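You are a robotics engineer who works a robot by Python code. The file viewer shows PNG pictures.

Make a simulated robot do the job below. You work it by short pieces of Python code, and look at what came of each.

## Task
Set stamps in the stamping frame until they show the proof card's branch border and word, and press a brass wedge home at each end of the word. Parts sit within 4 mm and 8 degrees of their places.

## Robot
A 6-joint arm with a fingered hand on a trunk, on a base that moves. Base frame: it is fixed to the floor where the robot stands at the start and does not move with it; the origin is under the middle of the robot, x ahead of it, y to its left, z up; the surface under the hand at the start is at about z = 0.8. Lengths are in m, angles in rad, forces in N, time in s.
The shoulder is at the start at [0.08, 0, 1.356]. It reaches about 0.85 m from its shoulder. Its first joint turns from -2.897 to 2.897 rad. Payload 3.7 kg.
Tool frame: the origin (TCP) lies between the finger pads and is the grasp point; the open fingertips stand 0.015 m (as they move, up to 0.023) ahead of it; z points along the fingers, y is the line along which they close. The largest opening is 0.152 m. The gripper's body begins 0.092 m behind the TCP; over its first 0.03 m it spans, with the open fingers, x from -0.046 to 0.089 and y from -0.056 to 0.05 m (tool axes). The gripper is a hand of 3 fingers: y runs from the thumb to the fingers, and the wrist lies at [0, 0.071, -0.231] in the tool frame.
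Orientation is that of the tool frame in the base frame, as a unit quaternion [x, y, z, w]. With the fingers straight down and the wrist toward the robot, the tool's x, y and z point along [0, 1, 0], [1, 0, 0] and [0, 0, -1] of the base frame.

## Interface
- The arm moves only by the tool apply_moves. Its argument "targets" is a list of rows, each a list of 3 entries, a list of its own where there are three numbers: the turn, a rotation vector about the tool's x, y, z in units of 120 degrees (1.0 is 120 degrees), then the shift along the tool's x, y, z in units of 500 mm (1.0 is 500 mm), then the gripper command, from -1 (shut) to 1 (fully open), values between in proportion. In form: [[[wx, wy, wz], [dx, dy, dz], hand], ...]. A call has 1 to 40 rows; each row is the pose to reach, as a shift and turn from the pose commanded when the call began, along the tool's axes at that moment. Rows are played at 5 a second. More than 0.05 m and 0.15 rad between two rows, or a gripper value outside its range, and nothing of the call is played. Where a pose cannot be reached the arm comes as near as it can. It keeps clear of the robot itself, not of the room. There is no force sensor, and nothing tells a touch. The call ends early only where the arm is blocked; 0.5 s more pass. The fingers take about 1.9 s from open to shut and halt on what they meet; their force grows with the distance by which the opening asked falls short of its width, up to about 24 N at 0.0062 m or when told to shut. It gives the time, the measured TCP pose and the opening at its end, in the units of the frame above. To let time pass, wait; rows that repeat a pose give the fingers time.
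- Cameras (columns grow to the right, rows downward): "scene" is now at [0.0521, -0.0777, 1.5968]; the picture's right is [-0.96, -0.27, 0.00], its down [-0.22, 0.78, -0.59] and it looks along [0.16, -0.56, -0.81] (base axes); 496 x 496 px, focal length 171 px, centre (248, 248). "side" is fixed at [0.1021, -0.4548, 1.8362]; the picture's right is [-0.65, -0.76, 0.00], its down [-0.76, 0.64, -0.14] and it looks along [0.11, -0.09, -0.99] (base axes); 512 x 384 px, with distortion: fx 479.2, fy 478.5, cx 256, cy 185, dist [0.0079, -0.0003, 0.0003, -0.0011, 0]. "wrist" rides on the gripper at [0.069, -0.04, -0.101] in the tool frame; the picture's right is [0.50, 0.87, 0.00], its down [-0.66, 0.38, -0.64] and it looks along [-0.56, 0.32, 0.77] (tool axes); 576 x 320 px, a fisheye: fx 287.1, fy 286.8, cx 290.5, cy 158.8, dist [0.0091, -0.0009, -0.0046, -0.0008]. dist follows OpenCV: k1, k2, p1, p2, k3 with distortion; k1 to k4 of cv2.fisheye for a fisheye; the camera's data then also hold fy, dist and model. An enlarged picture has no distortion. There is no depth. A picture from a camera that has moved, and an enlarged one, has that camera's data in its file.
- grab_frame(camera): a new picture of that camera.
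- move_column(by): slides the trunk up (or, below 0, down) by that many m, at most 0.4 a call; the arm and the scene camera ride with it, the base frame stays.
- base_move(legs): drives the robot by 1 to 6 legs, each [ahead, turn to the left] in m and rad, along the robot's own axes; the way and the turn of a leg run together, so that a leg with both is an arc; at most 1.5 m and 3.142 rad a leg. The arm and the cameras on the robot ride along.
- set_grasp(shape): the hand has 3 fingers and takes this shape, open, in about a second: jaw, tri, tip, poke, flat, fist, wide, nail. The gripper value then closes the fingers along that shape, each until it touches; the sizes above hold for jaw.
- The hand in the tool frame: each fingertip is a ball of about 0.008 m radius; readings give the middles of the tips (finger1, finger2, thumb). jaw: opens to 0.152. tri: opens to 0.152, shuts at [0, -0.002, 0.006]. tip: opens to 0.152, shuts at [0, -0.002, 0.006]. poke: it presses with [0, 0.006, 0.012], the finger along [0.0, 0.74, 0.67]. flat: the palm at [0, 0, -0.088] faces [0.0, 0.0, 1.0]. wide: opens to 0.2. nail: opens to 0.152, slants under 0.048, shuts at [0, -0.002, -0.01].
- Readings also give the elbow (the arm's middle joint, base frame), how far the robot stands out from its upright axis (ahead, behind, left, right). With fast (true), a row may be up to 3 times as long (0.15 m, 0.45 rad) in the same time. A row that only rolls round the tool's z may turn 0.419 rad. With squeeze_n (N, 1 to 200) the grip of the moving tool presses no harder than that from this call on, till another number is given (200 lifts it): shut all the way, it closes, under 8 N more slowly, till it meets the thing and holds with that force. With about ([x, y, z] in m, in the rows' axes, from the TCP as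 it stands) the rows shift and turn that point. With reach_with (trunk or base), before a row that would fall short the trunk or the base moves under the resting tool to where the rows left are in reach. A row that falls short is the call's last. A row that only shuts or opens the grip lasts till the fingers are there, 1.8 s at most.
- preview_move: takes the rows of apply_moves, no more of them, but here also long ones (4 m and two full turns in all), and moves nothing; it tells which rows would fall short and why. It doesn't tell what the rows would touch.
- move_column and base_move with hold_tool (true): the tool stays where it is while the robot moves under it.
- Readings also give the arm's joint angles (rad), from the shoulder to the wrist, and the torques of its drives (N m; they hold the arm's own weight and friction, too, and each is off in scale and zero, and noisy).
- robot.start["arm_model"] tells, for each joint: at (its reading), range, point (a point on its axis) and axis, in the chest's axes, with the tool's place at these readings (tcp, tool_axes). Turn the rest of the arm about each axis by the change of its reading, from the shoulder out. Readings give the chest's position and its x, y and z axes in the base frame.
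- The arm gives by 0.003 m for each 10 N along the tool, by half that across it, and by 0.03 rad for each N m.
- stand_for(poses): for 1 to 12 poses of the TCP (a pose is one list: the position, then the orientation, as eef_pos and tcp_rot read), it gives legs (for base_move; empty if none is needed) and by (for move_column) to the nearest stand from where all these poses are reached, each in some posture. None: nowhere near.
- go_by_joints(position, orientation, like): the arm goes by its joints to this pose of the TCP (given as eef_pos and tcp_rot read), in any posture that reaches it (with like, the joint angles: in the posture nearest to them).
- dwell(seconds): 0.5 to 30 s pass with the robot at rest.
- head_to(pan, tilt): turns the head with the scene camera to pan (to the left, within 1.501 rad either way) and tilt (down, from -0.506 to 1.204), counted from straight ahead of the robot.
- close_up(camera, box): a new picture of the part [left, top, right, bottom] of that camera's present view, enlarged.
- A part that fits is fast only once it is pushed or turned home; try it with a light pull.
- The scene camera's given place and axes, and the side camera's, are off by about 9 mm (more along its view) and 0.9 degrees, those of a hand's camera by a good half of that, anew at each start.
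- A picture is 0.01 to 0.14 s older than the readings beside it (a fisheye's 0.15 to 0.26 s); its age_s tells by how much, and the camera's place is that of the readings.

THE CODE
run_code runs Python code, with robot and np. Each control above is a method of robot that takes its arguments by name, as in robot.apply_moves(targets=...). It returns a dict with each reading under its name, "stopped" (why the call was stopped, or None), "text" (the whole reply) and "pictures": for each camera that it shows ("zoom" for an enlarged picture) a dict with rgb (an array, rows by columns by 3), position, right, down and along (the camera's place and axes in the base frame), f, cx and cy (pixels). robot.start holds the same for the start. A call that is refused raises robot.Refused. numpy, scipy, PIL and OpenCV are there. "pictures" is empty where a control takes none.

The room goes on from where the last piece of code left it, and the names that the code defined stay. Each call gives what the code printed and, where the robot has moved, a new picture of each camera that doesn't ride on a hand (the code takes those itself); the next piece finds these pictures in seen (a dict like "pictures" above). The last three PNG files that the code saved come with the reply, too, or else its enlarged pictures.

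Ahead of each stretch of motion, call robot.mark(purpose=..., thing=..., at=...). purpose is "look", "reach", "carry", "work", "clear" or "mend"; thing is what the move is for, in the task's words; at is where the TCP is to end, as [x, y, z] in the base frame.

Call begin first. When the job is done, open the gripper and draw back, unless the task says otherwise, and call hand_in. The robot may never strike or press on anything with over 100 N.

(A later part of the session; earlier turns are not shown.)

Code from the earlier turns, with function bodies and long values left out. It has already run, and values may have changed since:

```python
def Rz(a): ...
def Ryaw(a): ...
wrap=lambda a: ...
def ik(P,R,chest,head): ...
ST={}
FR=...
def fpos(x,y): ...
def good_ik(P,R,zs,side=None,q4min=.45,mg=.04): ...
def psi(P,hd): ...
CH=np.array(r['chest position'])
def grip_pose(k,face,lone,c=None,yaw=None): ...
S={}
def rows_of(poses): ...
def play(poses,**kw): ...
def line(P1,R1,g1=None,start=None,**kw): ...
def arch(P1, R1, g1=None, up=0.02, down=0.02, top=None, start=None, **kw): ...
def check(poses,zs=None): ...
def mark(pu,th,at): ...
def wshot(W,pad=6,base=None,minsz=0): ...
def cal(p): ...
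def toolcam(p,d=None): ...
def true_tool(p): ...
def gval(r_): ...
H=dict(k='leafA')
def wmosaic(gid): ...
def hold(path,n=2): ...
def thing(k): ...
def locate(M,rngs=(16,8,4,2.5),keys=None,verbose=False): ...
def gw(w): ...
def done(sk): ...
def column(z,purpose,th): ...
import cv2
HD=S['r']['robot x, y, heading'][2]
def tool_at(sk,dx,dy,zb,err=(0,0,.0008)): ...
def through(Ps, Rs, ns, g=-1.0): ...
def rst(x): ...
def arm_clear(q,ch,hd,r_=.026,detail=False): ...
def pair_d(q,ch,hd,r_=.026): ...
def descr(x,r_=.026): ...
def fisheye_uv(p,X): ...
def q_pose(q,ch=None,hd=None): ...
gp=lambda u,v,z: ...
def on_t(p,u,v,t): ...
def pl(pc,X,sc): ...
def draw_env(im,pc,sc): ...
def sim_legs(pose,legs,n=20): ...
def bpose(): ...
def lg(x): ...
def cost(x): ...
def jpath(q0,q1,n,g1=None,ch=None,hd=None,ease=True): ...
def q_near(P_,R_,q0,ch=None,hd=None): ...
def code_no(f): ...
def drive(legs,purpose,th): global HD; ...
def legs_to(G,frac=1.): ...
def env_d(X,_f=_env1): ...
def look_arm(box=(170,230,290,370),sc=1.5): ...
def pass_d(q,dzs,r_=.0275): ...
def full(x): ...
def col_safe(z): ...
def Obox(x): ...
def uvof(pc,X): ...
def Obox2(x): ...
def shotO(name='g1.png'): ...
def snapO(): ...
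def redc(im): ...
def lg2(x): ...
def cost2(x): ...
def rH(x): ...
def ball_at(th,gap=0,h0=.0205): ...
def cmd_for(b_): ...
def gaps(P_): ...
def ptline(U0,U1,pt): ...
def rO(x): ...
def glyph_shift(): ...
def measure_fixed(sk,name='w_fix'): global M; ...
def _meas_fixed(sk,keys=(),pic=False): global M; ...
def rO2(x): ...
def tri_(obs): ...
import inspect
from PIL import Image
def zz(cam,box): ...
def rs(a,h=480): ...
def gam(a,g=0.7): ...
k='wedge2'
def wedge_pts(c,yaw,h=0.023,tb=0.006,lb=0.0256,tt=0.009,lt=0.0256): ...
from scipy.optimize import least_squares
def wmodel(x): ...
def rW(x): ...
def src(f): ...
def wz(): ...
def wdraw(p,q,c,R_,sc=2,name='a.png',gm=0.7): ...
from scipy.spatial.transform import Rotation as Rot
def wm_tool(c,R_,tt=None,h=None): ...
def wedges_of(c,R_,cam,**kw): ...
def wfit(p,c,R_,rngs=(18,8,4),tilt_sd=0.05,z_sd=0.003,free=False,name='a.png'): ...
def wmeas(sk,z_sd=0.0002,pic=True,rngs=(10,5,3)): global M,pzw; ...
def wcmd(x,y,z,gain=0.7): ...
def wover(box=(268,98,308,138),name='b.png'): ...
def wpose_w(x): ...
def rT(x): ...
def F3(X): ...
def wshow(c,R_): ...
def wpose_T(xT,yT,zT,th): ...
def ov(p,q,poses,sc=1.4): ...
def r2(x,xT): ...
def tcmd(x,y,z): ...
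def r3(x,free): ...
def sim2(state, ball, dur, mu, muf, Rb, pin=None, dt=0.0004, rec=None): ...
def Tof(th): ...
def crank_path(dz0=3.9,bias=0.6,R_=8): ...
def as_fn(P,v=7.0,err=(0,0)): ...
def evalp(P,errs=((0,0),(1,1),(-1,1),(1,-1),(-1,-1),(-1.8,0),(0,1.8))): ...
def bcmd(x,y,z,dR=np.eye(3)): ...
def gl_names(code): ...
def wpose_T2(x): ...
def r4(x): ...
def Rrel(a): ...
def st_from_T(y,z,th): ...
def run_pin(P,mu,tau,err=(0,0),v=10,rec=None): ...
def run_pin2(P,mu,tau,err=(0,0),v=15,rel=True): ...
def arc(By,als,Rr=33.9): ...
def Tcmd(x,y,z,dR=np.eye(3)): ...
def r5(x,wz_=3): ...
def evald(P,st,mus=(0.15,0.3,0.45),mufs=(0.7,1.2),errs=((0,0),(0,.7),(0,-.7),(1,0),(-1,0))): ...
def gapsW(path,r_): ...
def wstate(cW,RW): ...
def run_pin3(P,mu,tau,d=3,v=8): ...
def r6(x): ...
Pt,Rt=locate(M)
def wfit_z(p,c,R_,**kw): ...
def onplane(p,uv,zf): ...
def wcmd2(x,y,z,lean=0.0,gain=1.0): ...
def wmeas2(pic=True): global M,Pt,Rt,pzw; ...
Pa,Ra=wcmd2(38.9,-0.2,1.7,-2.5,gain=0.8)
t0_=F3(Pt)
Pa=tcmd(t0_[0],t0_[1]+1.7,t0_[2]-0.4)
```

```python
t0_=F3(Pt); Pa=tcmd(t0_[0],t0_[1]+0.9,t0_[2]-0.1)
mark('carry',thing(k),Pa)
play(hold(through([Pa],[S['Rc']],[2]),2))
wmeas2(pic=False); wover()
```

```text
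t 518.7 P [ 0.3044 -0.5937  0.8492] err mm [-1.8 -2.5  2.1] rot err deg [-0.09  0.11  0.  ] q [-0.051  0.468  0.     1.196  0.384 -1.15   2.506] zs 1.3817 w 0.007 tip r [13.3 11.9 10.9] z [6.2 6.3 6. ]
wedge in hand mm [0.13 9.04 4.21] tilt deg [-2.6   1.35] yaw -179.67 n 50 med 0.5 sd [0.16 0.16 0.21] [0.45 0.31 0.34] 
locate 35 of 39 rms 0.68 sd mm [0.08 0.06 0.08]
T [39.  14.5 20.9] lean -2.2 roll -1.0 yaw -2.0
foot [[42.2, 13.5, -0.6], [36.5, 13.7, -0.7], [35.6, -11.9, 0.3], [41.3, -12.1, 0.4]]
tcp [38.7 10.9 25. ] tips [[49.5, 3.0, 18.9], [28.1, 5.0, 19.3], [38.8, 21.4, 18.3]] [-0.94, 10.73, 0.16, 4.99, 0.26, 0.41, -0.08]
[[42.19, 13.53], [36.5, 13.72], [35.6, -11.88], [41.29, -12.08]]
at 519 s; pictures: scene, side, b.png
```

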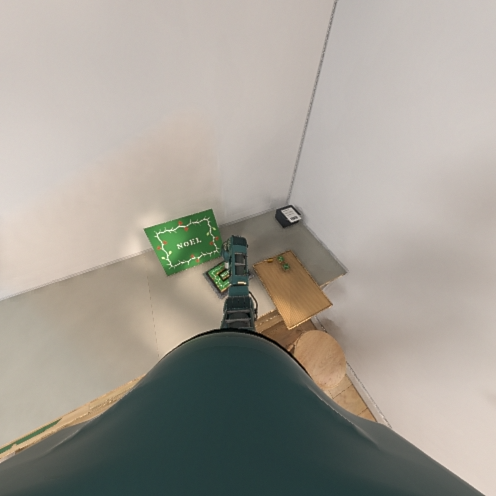

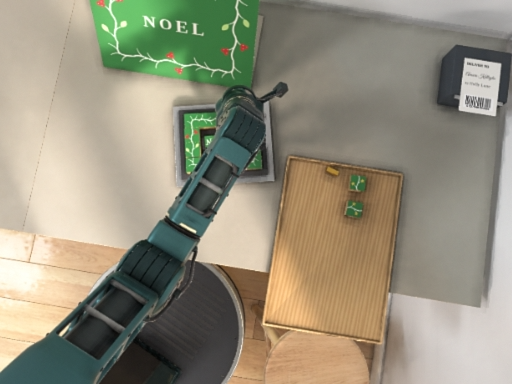

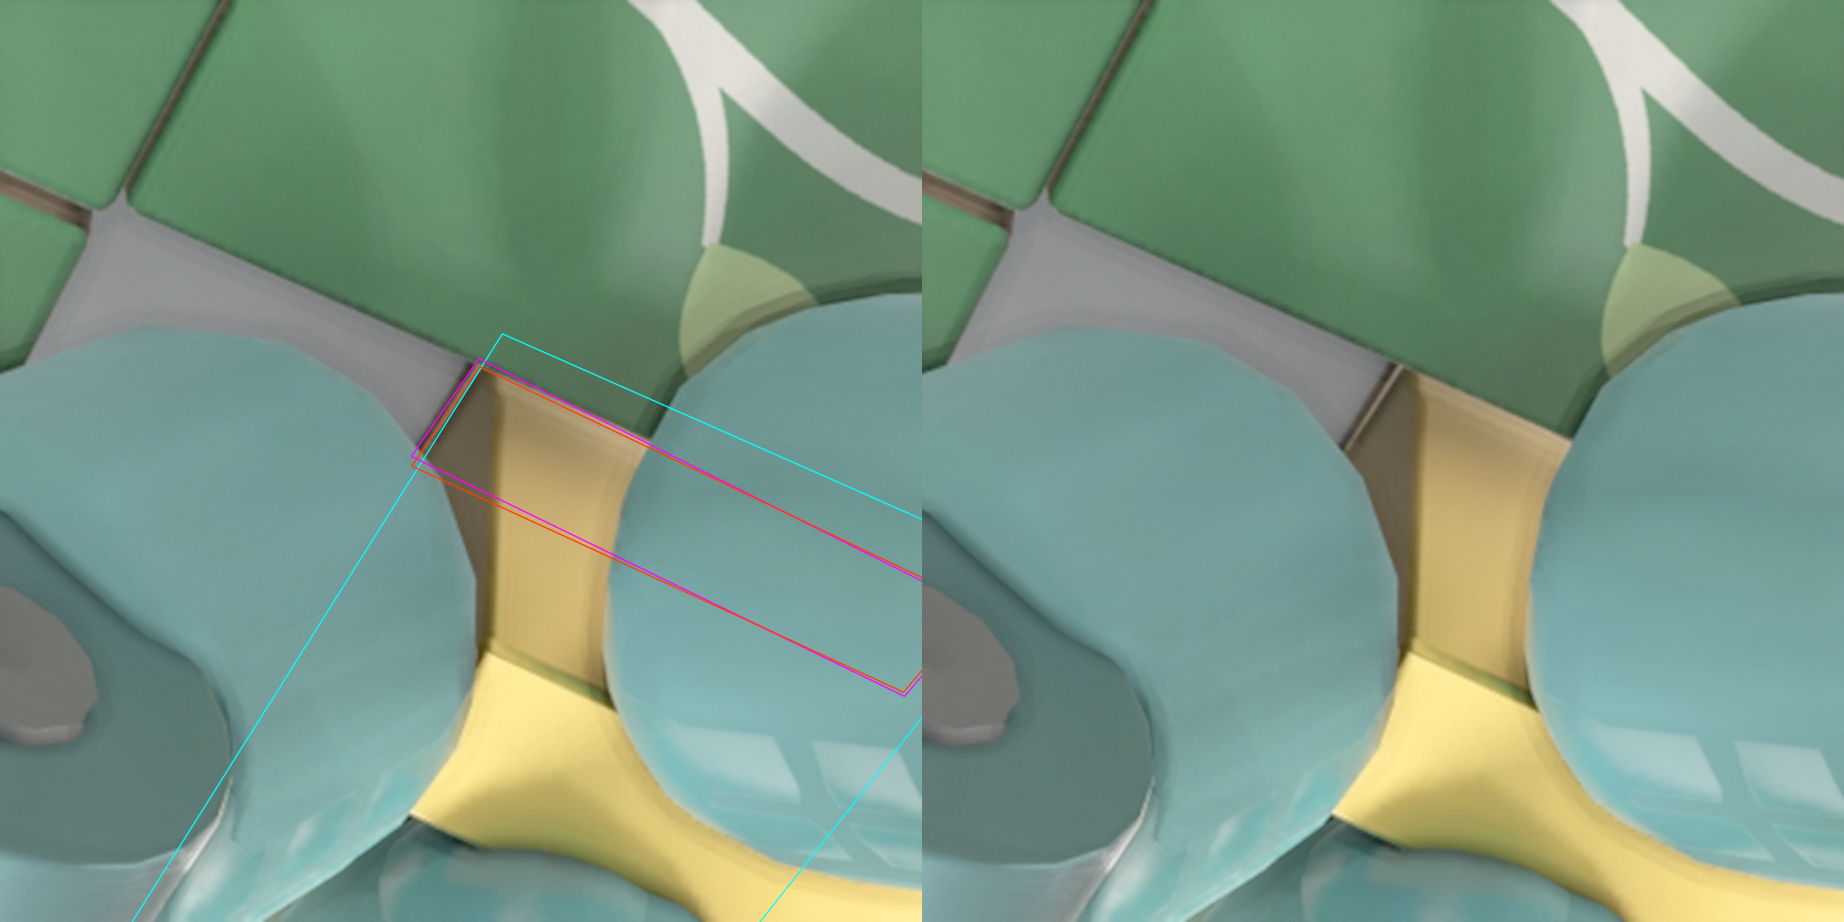

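```python
mark('clear',thing(k),S['Pc'])
play([(S['Pc'],S['Rc'],gw(0.0168))]*3)
pzw=wz(); M=wmosaic('wrist_w30'); Pt,Rt=locate(M)
print('tcp',np.round(F3(Pt),1),'tips',np.round([F3(Pt+Rt@v) for v in S['tips']],1).tolist(),S['r']['joint torques'])
Image.fromarray(np.hstack([ov(pzw,toolcam(pzw),[wpose_T2([39,12.9,10.7,0,0,0])],sc=1.5),cv2.resize(gam(pzw['rgb'],.5),None,fx=1.5,fy=1.5,interpolation=cv2.INTER_CUBIC)])).save('a.png')
```

```text
t 520.2 P [ 0.3047 -0.5939  0.8489] err mm [-1.5 -2.7  1.8] rot err deg [-0.14  0.21  0.16] q [-0.051  0.468  0.     1.194  0.386 -1.15   2.506] zs 1.3817 w 0.0189 tip r [18.2 16.9 15.9] z [7.  6.8 6.1]
locate 36 of 41 rms 0.79 sd mm [0.08 0.06 0.08]
tcp [38.6 11.4 24.6] tips [[53.9, 1.5, 17.7], [23.2, 3.5, 18.7], [38.7, 26.9, 17.5]] [-0.24, 10.7, 0.52, 4.42, 0.07, 0.11, -0.05]
at 520 s; pictures: scene, side, a.png
```

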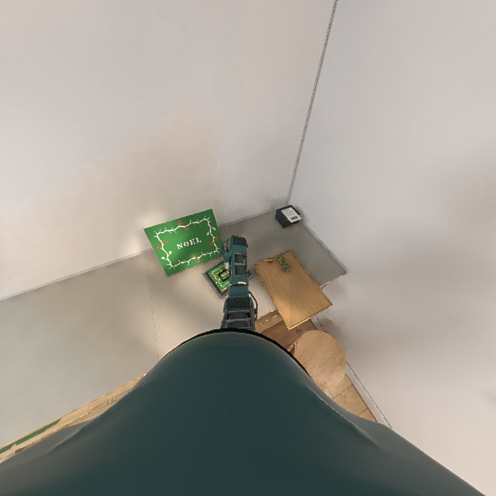

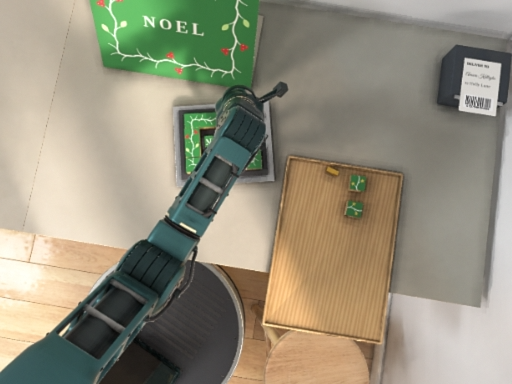

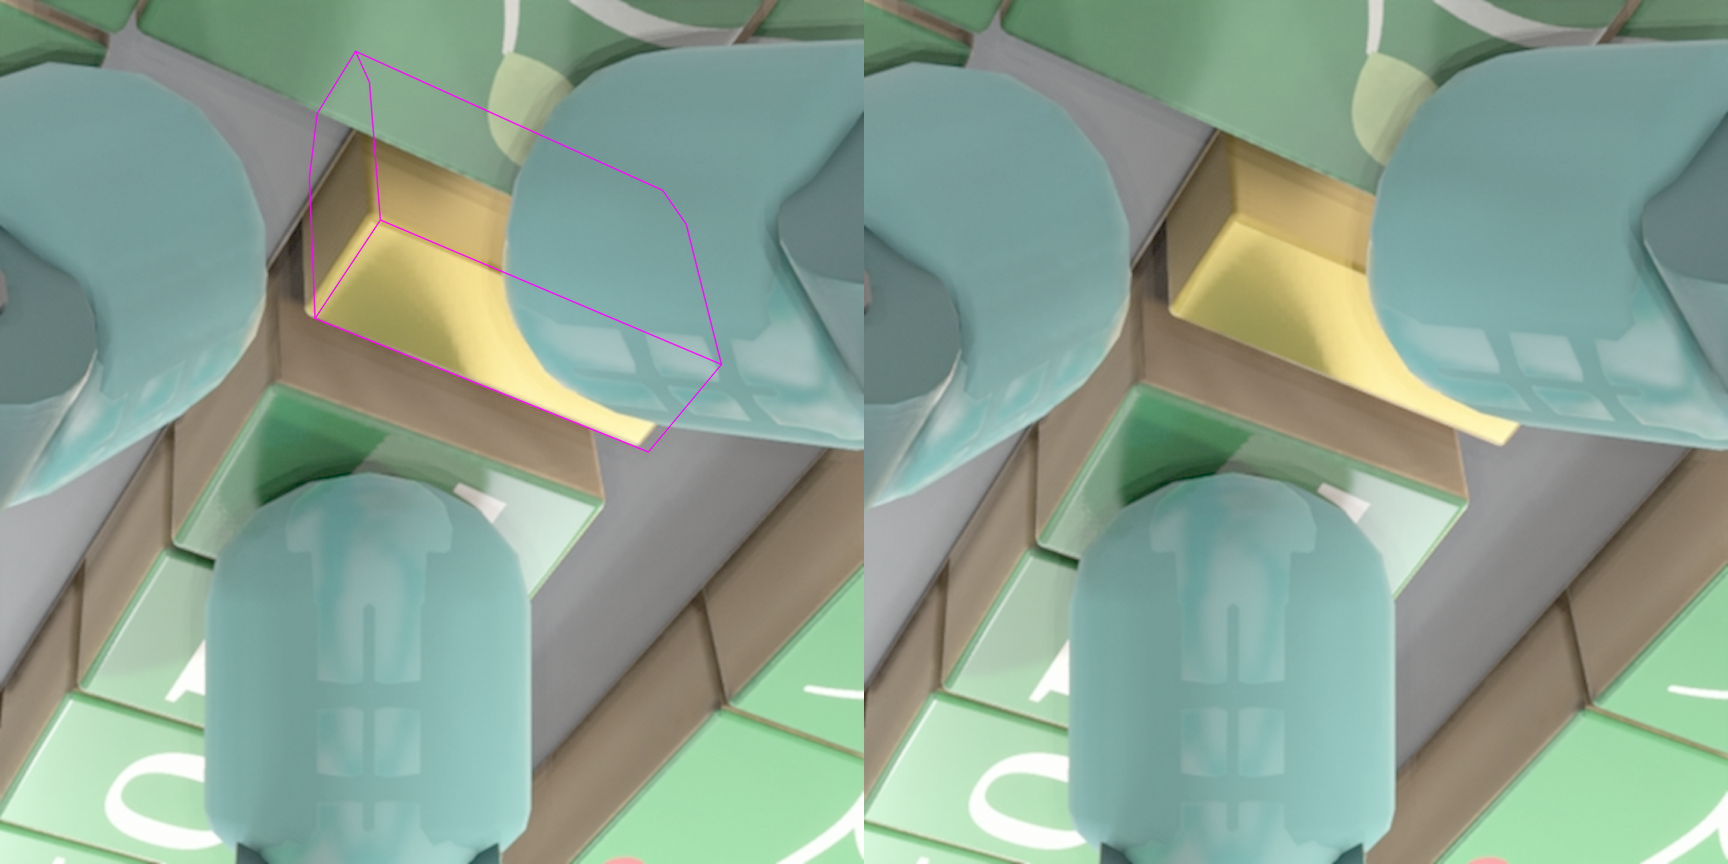

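```python
qw=toolcam(pzw)
def r7(x):
    c,R_=wpose_T2(x); t,kn,b=[uvof(qw,a)*1.5 for a in wm_tool(c,R_)]
    return np.r_[t[0]-(373,213),t[1]-(304,313),t[2]-(641,447),ptline(t[0],t[3],np.array([500,269.])),x[3]*.5,x[4]*.5,(x[2]-10.6)*1]
s=least_squares(r7,[39,13,10.7,0,0,0]); print(np.round(s.x,2),np.round(s.fun,1))
print('L',[np.round(onplane(pzw,np.array(u)/1.5,11.3),1) for u in ((274,383),(604,497),(171,543))],'E',[np.round(onplane(pzw,np.array(u)/1.5,11.3),1) for u in ((165,549),(77,688))],'O',np.round(onplane(pzw,np.array((68,698))/1.5,11.3),1))
done('wR'); ST['wedge2']['c']=fpos(0.039,0.0006)+[0,0,FR['zw']+0.0107]
c1_=ST['wedge1']['c']; az=np.arctan2(c1_[1]-CH[1],c1_[0]-CH[0])
def okz(P,hd,mg=0.04):
    o=[]
    for z in np.arange(1.10,1.48,0.01):
        ch=np.array([CH[0],CH[1],z])
        for q_,m_,el,D_ in ik(P,Ryaw(hd),ch,HD):
            if m_>mg and q_[3]>0.3 and q_[5]<0 and el[2]>0.95: o.append(round(z,2)); break
    return (o[0],o[-1]) if o else None
for ps_ in (20,40,51,60,70,80,85,90,95,100,105,111):
    print(ps_,okz(c1_+[0,0,0.004],az+np.radians(ps_)-np.pi))
for f_ in (1,3):
    for l_ in range(3):
        P_,h_,r__=grip_pose('wedge1',f_,l_); print(f_,l_,round(float(psi(P_,h_))),okz(P_+[0,0,.004],h_))
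```

```text
[39.87 14.03 11.83  0.66  0.34 -0.51] [-1.   0.7  1.1 -0.3 -0.4  0.4  0.8  0.3  0.2  1.2]
L [array([29.1, 13. , 11.3]), array([ 30.2, -12. ,  11.3]), array([13. , 12.8, 11.3])] E [array([12.3, 12.9, 11.3]), array([-3.6, 12.6, 11.3])] O [-5.  12.8 11.3]
20 (np.float64(1.19), np.float64(1.42))
40 (np.float64(1.17), np.float64(1.4))
51 (np.float64(1.16), np.float64(1.38))
60 (np.float64(1.14), np.float64(1.37))
70 (np.float64(1.12), np.float64(1.34))
80 (np.float64(1.12), np.float64(1.32))
85 (np.float64(1.14), np.float64(1.31))
90 (np.float64(1.16), np.float64(1.29))
95 (np.float64(1.18), np.float64(1.28))
100 (np.float64(1.19), np.float64(1.26))
105 (np.float64(1.2), np.float64(1.24))
111 (np.float64(1.2), np.float64(1.22))
1 0 52 (np.float64(1.16), np.float64(1.38))
1 1 172 None
1 2 -68 (np.float64(1.13), np.float64(1.35))
3 0 -129 None
3 1 -9 (np.float64(1.26), np.float64(1.43))
3 2 111 (np.float64(1.21), np.float64(1.24))
at 520 s; pictures: none, as the robot has not moved
```

```python
src(good_ik); src(arm_clear); src(column); src(col_safe) if inspect.isfunction(col_safe) else None
P1_,h1_,rg=grip_pose('wedge1',3,2); print(P1_,h1_,rg)
P2_=fpos(-0.039,0.007)+[0,0,FR['zw']+0.025]; h2_=FR['yaw']-np.pi/2
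for z in (1.19,1.20,1.21,1.22,1.23,1.24,1.25):
    ch=np.array([CH[0],CH[1],z]); o=[]
    for P,h in ((P1_+[0,0,.004],h1_),(P1_+[0,0,.022],h1_),(P1_+[0,0,.04],h1_),(P2_,h2_),(P2_+[0,0,.03],h2_)):
        sl=[x for x in ik(P,Ryaw(h),ch,HD) if x[0][5]<0]
        o.append('-' if not sl else '%.2f q4 %.2f q6 %.2f cl %.0f'%(sl[0][1],sl[0][0][3],sl[0][0][5],1000*np.min(arm_clear(sl[0][0],ch,HD))))
    print(z,o)
```

```text
## good_ik (P, R, zs, side=None, q4min=0.45, mg=0.04)

build_list ->out 
ik P, R np array|self CH 0 [] CH 1 [] zs build_list () HD () get_iter to L7 unpack_seq ->q, m ->el, D 
q 5 [] 0 bool(<) to L2 to L1 q 3 [] q4min bool(>) to L3 to L1 m, mg bool(>) to L4 to L1 el 2 [] 0.93 bool(>) to L5 to L1 side to L6 np sign|self q 6 [] () side bool(==) to L6 to L1 out append|self q () ; to L1 
end_for ; 
out ret 
## arm_clear (q, ch, hd, r_=0.026, detail=False)

get_parts r_ () unpack_seq ->pr, idx frames q, ch hd () ->F_ np vstack|self pr get_iter nm fr pts swap build_list swap get_iter to L2 unpack_seq ->nm, fr ->pts, F_ fr [] 0 [] pts, F_ fr [] 1 [] T @ + list_appen to L1 end_for ; swap ->pts ->fr ->nm () MT T @ ->X env_d X () ->D 
cyld X MT ch @ 0.27 0 0.31 () D 'base' []= X None None build_slic 2 build_tupl [] copy|self () ->fl, fl idx 9 >= copy copy [] 0.012 += swap swap []= fl, D 'floor' []= 
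detail to_bool to L3 min <code object <genexpr> at 0x7f3f577ff880 make_funct D values|self () get_iter () () ret 
D items|self () get_iter k v swap build_map swap get_iter to L5 unpack_seq ->k, v k round v min|self () 1000 * 1 () pr, idx v argmin|self () [] [] 0 [] build_tupl map_add to L4 end_for ; swap ->v ->k ret swap ; 
swap ->pts ->fr ->nm reraise swap ; 
swap ->v ->k reraise 
## column (z, purpose, th)

CH 2 [] ->z0 float z, z0 - () ->by mark purpose, th S 'Pc' [] 0 0 by build_list + () ; upd robot move_column|self by ('by',) call_kw () ; S 'Pc' [] 0 0 CH 2 [] z0 - build_list + S 'Pc' []= show () ; None 
## col_safe (z)

np array|self S 'r' [] 'joint torques' [] () ->t0_ column z 'mend' 'letter stamp O' () ; 
np array|self S 'r' [] 'joint torques' [] () t0_ - ->dt print '  dtq' dt round|self 2 () 'stopped' S 'r' [] 'stopped' [] () ; 
S 'r' [] 'stopped' [] None is_op copy to_bool to L1 ; np abs|self S 'P' [] S 'Pc' [] - () max|self () 0.004 < copy to_bool to L1 ; np abs|self dt () max|self () 1.5 < ret 
[ 0.1249 -0.6895  0.8304] -2.7595036732051037 0.01755196304849491
1.19 ['0.01 q4 0.66 q6 -2.00 cl 5', '-', '-', '0.16 q4 1.93 q6 -1.77 cl 26', '0.14 q4 1.97 q6 -1.86 cl 56']
1.2 ['0.04 q4 0.63 q6 -1.97 cl 5', '-', '-', '0.17 q4 1.92 q6 -1.74 cl 26', '0.15 q4 1.96 q6 -1.83 cl 56']
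1.21 ['0.07 q4 0.58 q6 -1.94 cl 5', '0.01 q4 0.66 q6 -1.99 cl 23', '-', '0.18 q4 1.91 q6 -1.71 cl 26', '0.16 q4 1.94 q6 -1.80 cl 56']
1.22 ['0.11 q4 0.53 q6 -1.90 cl 5', '0.04 q4 0.62 q6 -1.96 cl 23', '-', '0.19 q4 1.89 q6 -1.68 cl 26', '0.16 q4 1.93 q6 -1.77 cl 56']
1.23 ['0.15 q4 0.46 q6 -1.86 cl 5', '0.08 q4 0.57 q6 -1.93 cl 23', '0.02 q4 0.65 q6 -1.99 cl 41', '0.20 q4 1.87 q6 -1.64 cl 26', '0.17 q4 1.92 q6 -1.74 cl 56']
1.24 ['0.21 q4 0.35 q6 -1.80 cl 5', '0.11 q4 0.52 q6 -1.89 cl 23', '0.05 q4 0.61 q6 -1.96 cl 41', '0.21 q4 1.86 q6 -1.61 cl 26', '0.18 q4 1.91 q6 -1.71 cl 56']
1.25 ['-', '0.16 q4 0.45 q6 -1.85 cl 23', '0.08 q4 0.56 q6 -1.92 cl 41', '0.22 q4 1.84 q6 -1.58 cl 26', '0.19 q4 1.89 q6 -1.68 cl 56']
at 520 s; pictures: none, as the robot has not moved
```

```python
k='wedge1'
H.clear(); H.update(k=None,next=k)
ZS=1.232; dz=CH[2]-ZS
Pg,hd,rg=grip_pose(k,3,2)
Ph=np.array([Pg[0]+0.001,Pg[1]+0.002,0.8545])
path=hold(arch(Ph+[0,0,dz],Ryaw(hd),gval(rg+0.007),up=0.03,down=0.001,top=Ph[2]+dz+0.002,v1=0.004,acc=0.01),1)
print(check(path)); print(np.round([np.r_[p[0],p[2]] for p in path],4))
for p in path:
    sl=[x for x in ik(p[0],p[1],CH,HD) if x[0][5]<0 and x[0][6]>0]
    print(np.round(sl[0][0],2) if sl else None, np.round(1000*arm_clear(sl[0][0],CH,HD)) if sl else '')
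print(robot.preview_move(targets=rows_of(path))['text'][:900])
```

```text
rows 14 margin 0.018 q4 0.61 elbow z 1.092 step 0.18
True
[[ 0.3062 -0.5912  0.8596 -0.7789]
 [ 0.3062 -0.5912  0.8817 -0.7789]
 [ 0.3024 -0.5932  0.9129 -0.7759]
 [ 0.2889 -0.6004  0.9481 -0.7651]
 [ 0.2671 -0.6121  0.9757 -0.7478]
 [ 0.2446 -0.6241  0.9927 -0.7299]
 [ 0.2221 -0.6361  1.0039 -0.712 ]
 [ 0.1996 -0.6481  1.0111 -0.6941]
 [ 0.1771 -0.6601  1.0151 -0.6762]
 [ 0.156  -0.6714  1.016  -0.6594]
 [ 0.14   -0.68    1.0142 -0.6467]
 [ 0.1295 -0.6855  1.0104 -0.6384]
 [ 0.1259 -0.6875  1.0042 -0.6355]
 [ 0.1259 -0.6875  1.0042 -0.6355]]
[-0.05  0.46  0.    1.25  0.38 -1.2   2.53] 36.0
[-0.05  0.47  0.    1.33  0.37 -1.27  2.56] 58.0
[-0.04  0.48  0.    1.42  0.37 -1.38  2.57] 89.0
[-0.    0.53  0.    1.48  0.43 -1.52  2.51] 124.0
[ 0.06  0.58  0.    1.48  0.52 -1.64  2.38] 151.0
[ 0.13  0.64  0.    1.44  0.6  -1.74  2.25] 164.0
[ 0.18  0.7   0.    1.36  0.67 -1.82  2.1 ] 174.0
[ 0.23  0.76  0.    1.26  0.72 -1.88  1.94] 182.0
[ 0.28  0.83  0.    1.13  0.74 -1.94  1.77] 185.0
[ 0.32  0.91  0.    0.98  0.73 -1.98  1.59] 187.0
[ 0.34  0.97  0.    0.83  0.71 -1.99  1.44] 185.0
[ 0.36  1.03  0.    0.69  0.68 -1.97  1.32] 181.0
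[ 0.37  1.06  0.    0.61  0.66 -1.95  1.26] 175.0
[ 0.37  1.06  0.    0.61  0.66 -1.95  1.26] 175.0
every row is in reach
fingertips at the last pose, as now bent (base frame): [[0.122, -0.708, 0.999], [0.111, -0.679, 0.998], [0.14, -0.684, 0.999]]
at 520 s; pictures: scene, side
```

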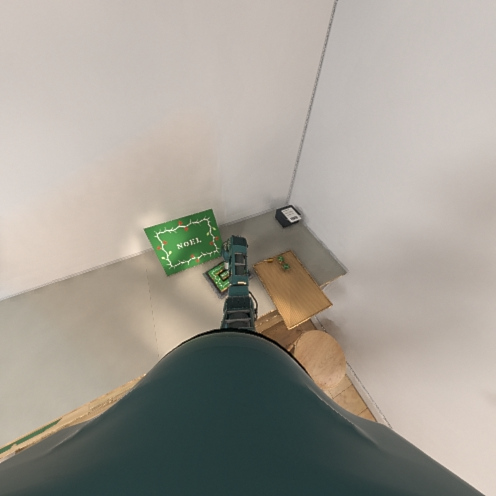

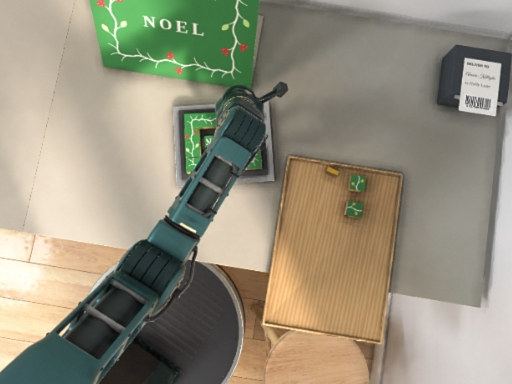

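```python
from scipy.interpolate import PchipInterpolator
P0=S['Pc'].copy(); R0_=S['Rc'].copy(); Pe=Ph+[0,0,dz]; Re=Ryaw(hd); g0_=S['g']; g1_=gval(rg+0.007)
path=[]
N_=13
for i in range(1,N_+1):
    u=i/N_; sm_=lambda t: (lambda t: t*t*(3-2*t))(min(max(t,0),1))
    a=sm_((u-0.12)/0.88); b=1-(1-sm_(u))**1.6
    path.append((np.r_[P0[:2]+(Pe-P0)[:2]*a,P0[2]+(Pe[2]-P0[2])*b],Rot.from_rotvec(Rot.from_matrix(Re@R0_.T).as_rotvec()*a).as_matrix()@R0_,g0_+(g1_-g0_)*a))
assert check(path); print(np.round([p[0] for p in path[:4]],4))
mark('reach',thing(k),Pg)
play(path)
column(ZS,'reach',thing(k))
t_,b_=wedge_pts(ST[k]['c'],ST[k]['yaw'])
robot.dwell(seconds=0.5) if False else None
pz=wshot(np.vstack([t_,b_]),pad=20); Pt,Rt=true_tool(pz)
c3,R3=wfit(pz,Rt.T@(ST[k]['c']-Pt),Rt.T@Rz(ST[k]['yaw']),rngs=(60,30,14,6,3),tilt_sd=0.005,z_sd=0.001)
print(Pt+Rt@c3,ST[k]['c'],np.degrees(np.arctan2((Rt@R3)[1,0],(Rt@R3)[0,0])),np.degrees(wrap(ST[k]['yaw'])))
pf2=zz('side',[196,121,250,161]); pf2['gid']='side_0'
Image.fromarray(gam(pf2['rgb'],0.7)).resize((1024,768),Image.LANCZOS).save('b.png')
```

```text
rows 13 margin 0.049 q4 0.61 elbow z 1.092 step 0.16
[[ 0.3062 -0.5912  0.8513]
 [ 0.3054 -0.5916  0.8628]
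 [ 0.2984 -0.5954  0.8797]
 [ 0.2851 -0.6025  0.8999]]
t 523.2 P [ 0.1237 -0.6893  1.0064] err mm [-2.2 -1.8  2.2] rot err deg [ 0.09 -0.06  0.12] q [ 0.368  1.072  0.     0.578  0.658 -1.936  1.241] zs 1.3817 w 0.0262 tip r [22.2 22.3 22. ] z [6.7 5.7 5.3]
t 525.6 P [ 0.1237 -0.6882  0.8563] err mm [-2.2 -0.7 -0.5] rot err deg [0.16 0.03 0.12] q [ 0.367  1.073  0.     0.572  0.656 -1.932  1.241] zs 1.2343 w 0.0263 tip r [22.2 22.3 22. ] z [6.7 5.7 5.3]
wedge in hand mm [ 1.31  5.58 25.08] tilt deg [ 0.21 -0.22] yaw 177.4 n 149 med 0.3 sd [0.32 0.15 0.59] [0.17 0.2  0.15] 
[ 0.1204 -0.692   0.8316] [ 0.1194 -0.6917  0.8304] 114.61393979558366 111.89208597449961
at 526 s; pictures: scene, side, a.png, b.png
```

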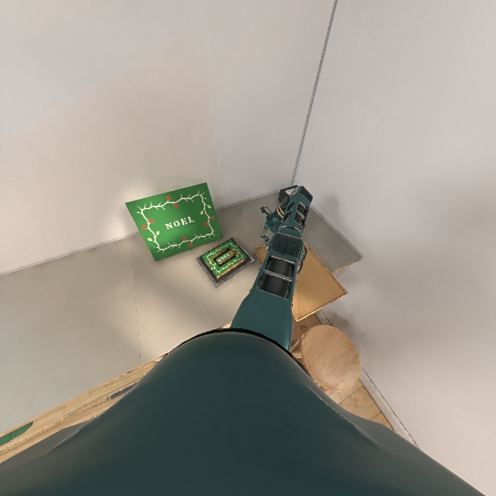

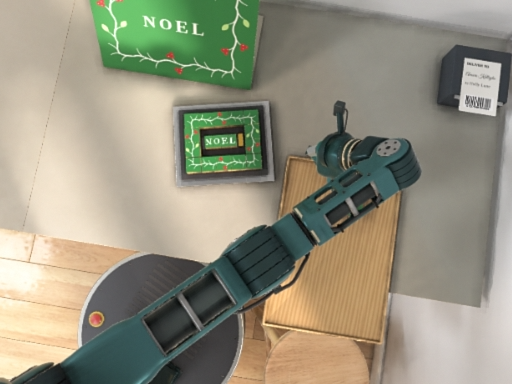

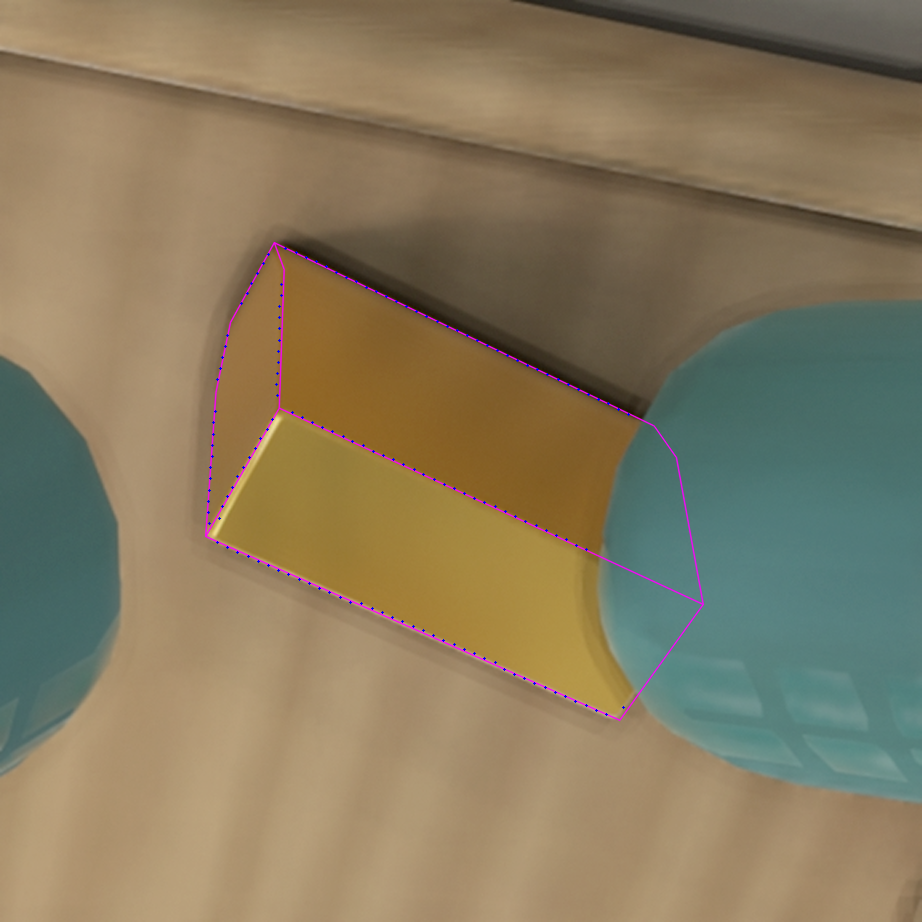

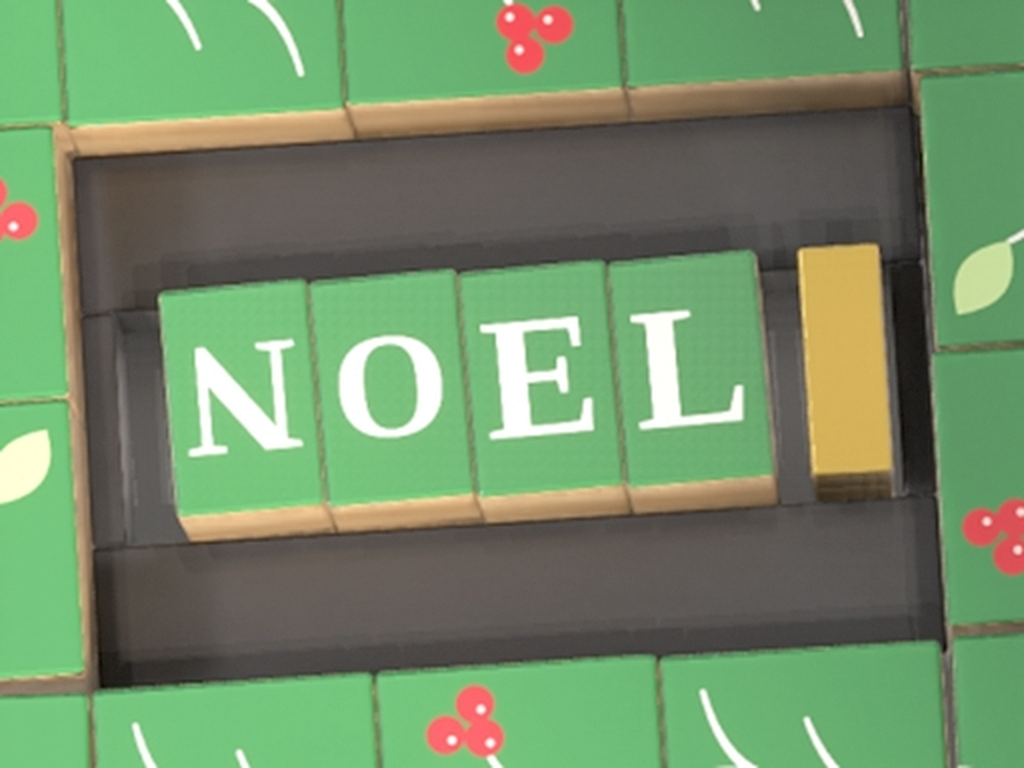

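```python
cam_=cal(pz)['position']; cw=Pt+Rt@c3; cw=cam_+(cw-cam_)*(0.8306-cam_[2])/(cw[2]-cam_[2])
ST[k]={'c':cw,'yaw':np.arctan2((Rt@R3)[1,0],(Rt@R3)[0,0])}
Pg,hd,rg=grip_pose(k,3,2); hd-=np.radians(1.0)
errT=Pt-S['Pc']; print(errT,CH)
Pb=Pg+[0,0,0.0038-0.0003]-errT
path=hold(line(Pb,Ryaw(hd),gval(rg+0.004),v=0.006,v0=0.003,v1=0.002,acc=0.002),3)
print(check(path))
print(robot.preview_move(targets=rows_of(path))['text'][:300])
```

```text
[-0.0008 -0.0012 -0.0002] [ 0.0934 -0.061   1.2343]
rows 8 margin 0.075 q4 0.40 elbow z 1.099 step 0.05
True
every row is in reach
fingertips at the last pose, as now bent (base frame): [[0.122, -0.711, 0.827], [0.107, -0.676, 0.827], [0.145, -0.681, 0.827]]
at 526 s; pictures: scene, side
```

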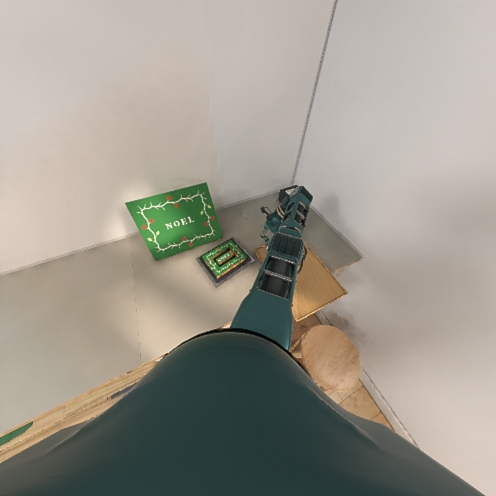

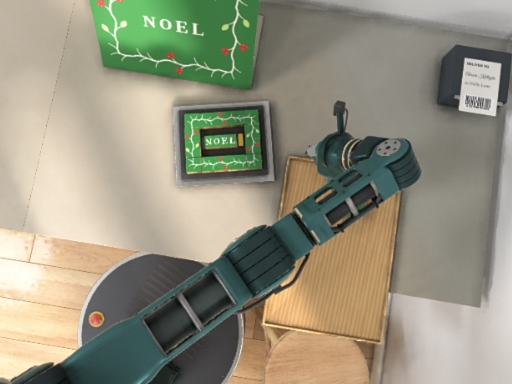

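```python
mark('reach',thing(k),Pb)
play(path)
pz2=wz(); Pt,Rt=true_tool(pz2)
c1,R1=wfit(pz2,Rt.T@(ST[k]['c']-Pt),Rt.T@Rz(ST[k]['yaw']),rngs=(30,14,6,3),tilt_sd=0.005,z_sd=0.001)
print(Rt.T@(ST[k]['c']-Pt),Pt+Rt@c1)
```

```text
t 527.5 P [ 0.1249 -0.6894  0.8329] err mm [-1.2 -1.5 -1.4] rot err deg [ 0.25 -0.03 -0.1 ] q [ 0.365  1.147  0.     0.326  0.618 -1.81   1.114] zs 1.2321 w 0.0204 tip r [20.1 19.5 19.4] z [7.  6.1 6.7]
wedge in hand mm [0.91 6.39 3.39] tilt deg [-0.16 -0.16] yaw 178.97 n 152 med 0.28 sd [0.1  0.07 0.15] [0.17 0.12 0.18] 
[-0.0001  0.0053  0.0018] [ 0.1193 -0.6929  0.829 ]
at 528 s; pictures: scene, side, a.png
```

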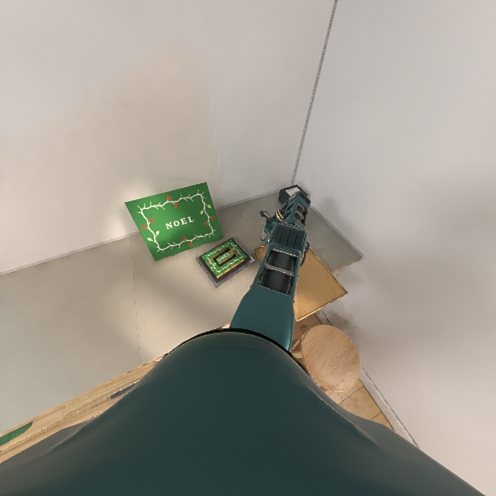

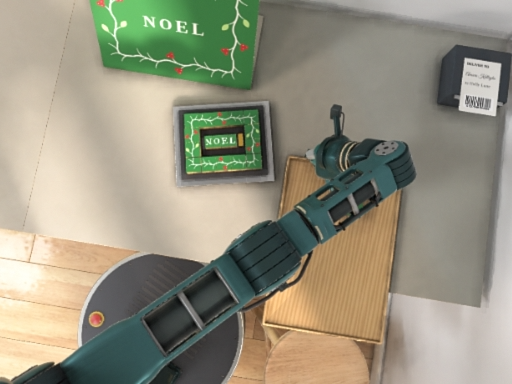

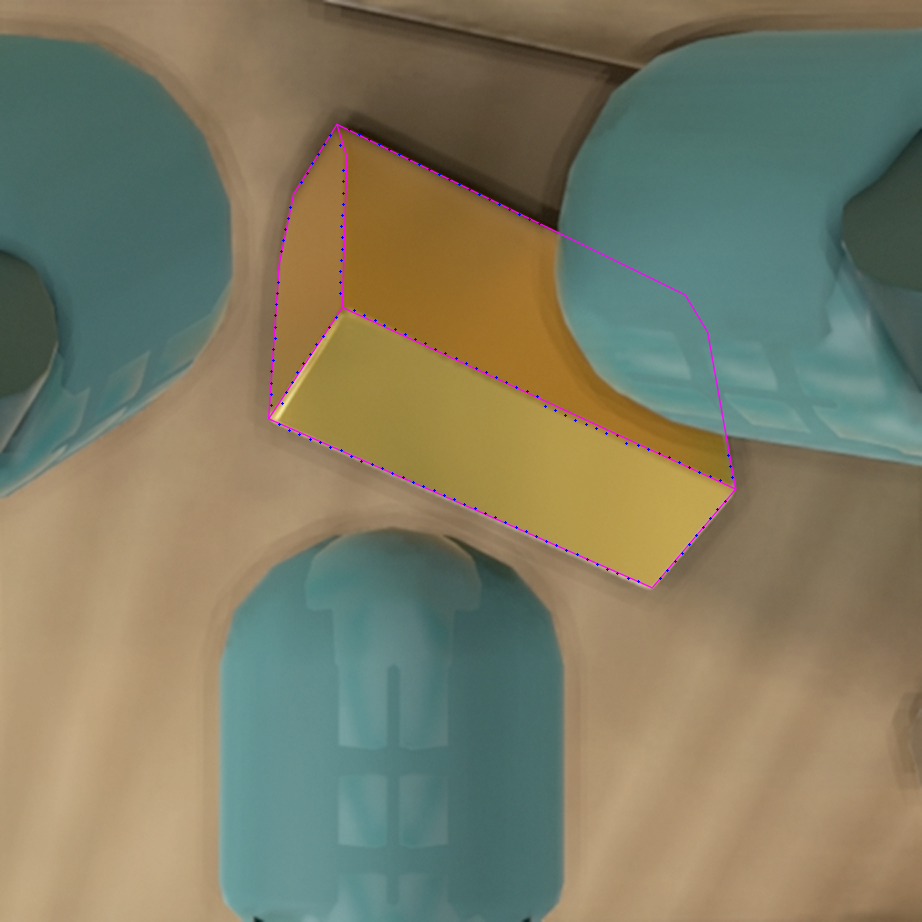

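```python
mark('reach',thing(k),S['Pc'])
play([(S['Pc']+[0,0,0.0005],S['Rc'],-1.0)]*3,squeeze_n=3)
pz3=wz(); c2,R2=wfit(pz3,c1,R1,rngs=(25,12,6,3),z_sd=0.0004,tilt_sd=0.02)
H.update(k=k,face=3,lone=2,c=c2.copy(),R=R2.copy(),flip=1)
Pn,Rn=tool_at('wL',-0.0035,0,0.0155,err=(-0.0005,-0.0015,0.0005)); print(Pn,np.degrees(np.arctan2(Rn[1,1],Rn[0,1])))
path=hold(arch(Pn,Rn,-1.0,up=0.017,down=0.006,top=0.882,v1=0.002,acc=0.01),3)
print(check(path))
for p in path:
    sl=[x for x in ik(p[0],p[1],CH,HD) if x[0][5]<0 and x[0][6]>0]
    print(np.round(p[0],4),np.round(F3(p[0])),np.round(sl[0][0],2) if sl else None, np.round(1000*arm_clear(sl[0][0],CH,HD)) if sl else '',np.round(sl[0][2][2],3) if sl else '')
```

```text
t 528.9 P [ 0.1249 -0.6894  0.8332] err mm [-1.2 -1.5 -1.6] rot err deg [ 0.25 -0.03 -0.04] q [ 0.365  1.147  0.     0.326  0.618 -1.81   1.114] zs 1.2321 w 0.0077 tip r [13.2 12.2 12.7] z [6.9 5.8 6. ]
wedge in hand mm [0.61 7.09 2.24] tilt deg [0.3  0.06] yaw 178.94 n 44 med 0.1 sd [0.26 0.29 0.38] [0.65 0.27 0.52] 
[ 0.3506 -0.5236  0.8622] 142.3102646813665
no ik at [ 0.158  -0.6646  0.8724]
False
[ 0.1261 -0.6879  0.8474] [221. -76.  24.] [ 0.36  1.09  0.    0.52  0.64 -1.91  1.19] 18.0 1.104
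[ 0.1355 -0.681   0.864 ] [210. -72.  41.] [ 0.35  1.01  0.    0.76  0.69 -2.    1.35] 35.0 1.079
[ 0.158  -0.6646  0.8724] [184. -64.  49.] None  
[ 0.1854 -0.6445  0.8776] [151. -54.  55.] None  
[ 0.2131 -0.6242  0.8806] [118. -44.  58.] [ 0.22  0.71  0.    1.44  0.77 -1.97  2.01] 51.0 0.996
[ 0.2408 -0.604   0.8821] [ 85. -34.  59.] [ 0.15  0.64  0.    1.59  0.72 -1.92  2.19] 58.0 0.98
[ 0.2685 -0.5837  0.8824] [ 53. -23.  59.] [ 0.07  0.58  0.    1.71  0.64 -1.87  2.37] 60.0 0.966
[ 0.2962 -0.5634  0.8815] [ 20. -13.  58.] [-0.01  0.53  0.    1.81  0.54 -1.81  2.53] 59.0 0.955
[ 0.3212 -0.5451  0.8791] [-10.  -4.  56.] [-0.1   0.49  0.    1.88  0.43 -1.77  2.68] 57.0 0.947
[ 0.3396 -0.5317  0.8755] [-31.   3.  53.] [-0.17  0.46  0.    1.91  0.33 -1.74  2.78] 53.0 0.942
[ 0.3505 -0.5237  0.869 ] [-44.   7.  46.] [-0.21  0.44  0.    1.92  0.27 -1.7   2.84] 47.0 0.939
[ 0.3506 -0.5236  0.8622] [-44.   7.  39.] [-0.21  0.43  0.    1.91  0.27 -1.68  2.84] 40.0 0.937
[ 0.3506 -0.5236  0.8622] [-44.   7.  39.] [-0.21  0.43  0.    1.91  0.27 -1.68  2.84] 40.0 0.937
[ 0.3506 -0.5236  0.8622] [-44.   7.  39.] [-0.21  0.43  0.    1.91  0.27 -1.68  2.84] 40.0 0.937
[ 0.3506 -0.5236  0.8622] [-44.   7.  39.] [-0.21  0.43  0.    1.91  0.27 -1.68  2.84] 40.0 0.937
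at 529 s; pictures: scene, side, a.png
```

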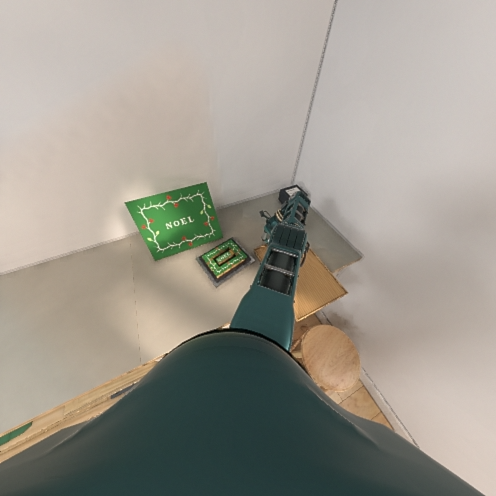

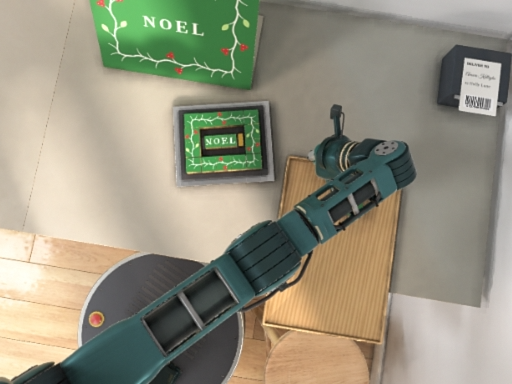

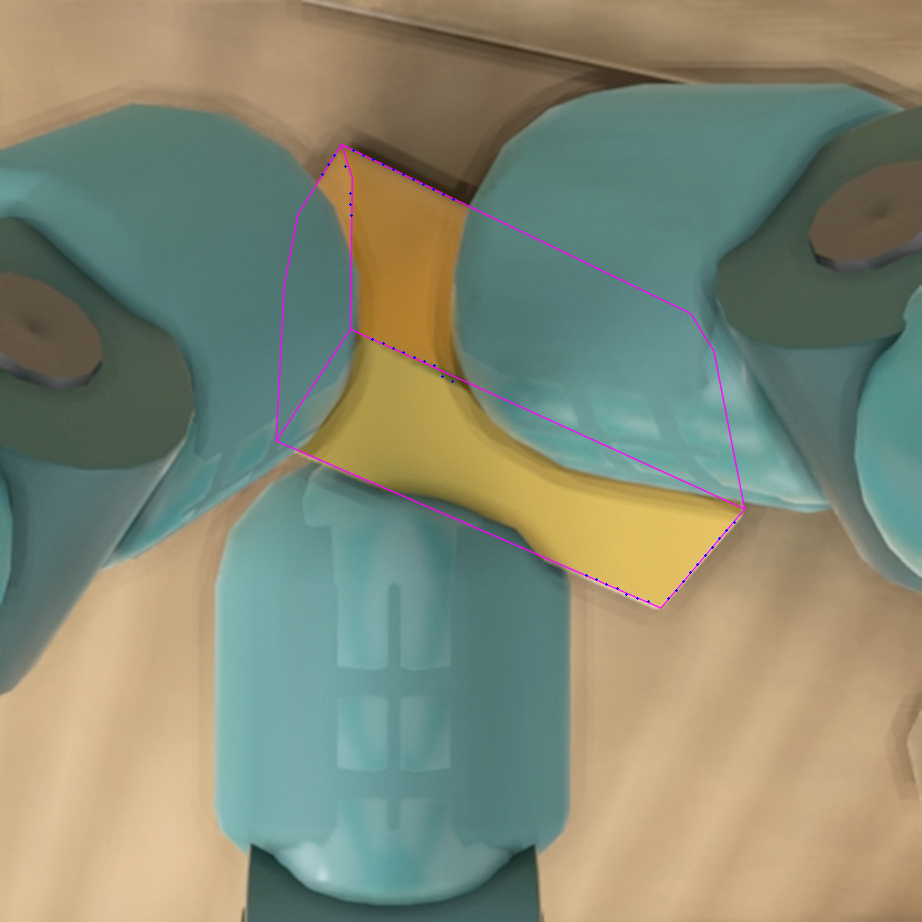

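```python
Pa=S['Pc']+[0,0,0.0013]
mark('reach',thing(k),Pa)
play([(S['Pc'],S['Rc'],gw(0.018))]+[(Pa,S['Rc'],gw(0.018))]*3)
pz2=wz(); c1,R1=wfit(pz2,c1+[0,0,0.001],R1,rngs=(25,12,6,3),tilt_sd=0.005,z_sd=0.001)
```

```text
t 530.7 P [ 0.1257 -0.6899  0.8345] err mm [-0.4 -2.  -1.6] rot err deg [ 0.25 -0.03 -0.04] q [ 0.365  1.145  0.     0.337  0.62  -1.817  1.119] zs 1.2321 w 0.0165 tip r [17.1 17.8 17.4] z [6.  6.7 6.9]
wedge in hand mm [-0.02  7.47  4.55] tilt deg [-0.21 -0.19] yaw 179.58 n 137 med 0.42 sd [0.11 0.08 0.16] [0.17 0.13 0.19]
at 531 s; pictures: scene, side, a.png
```

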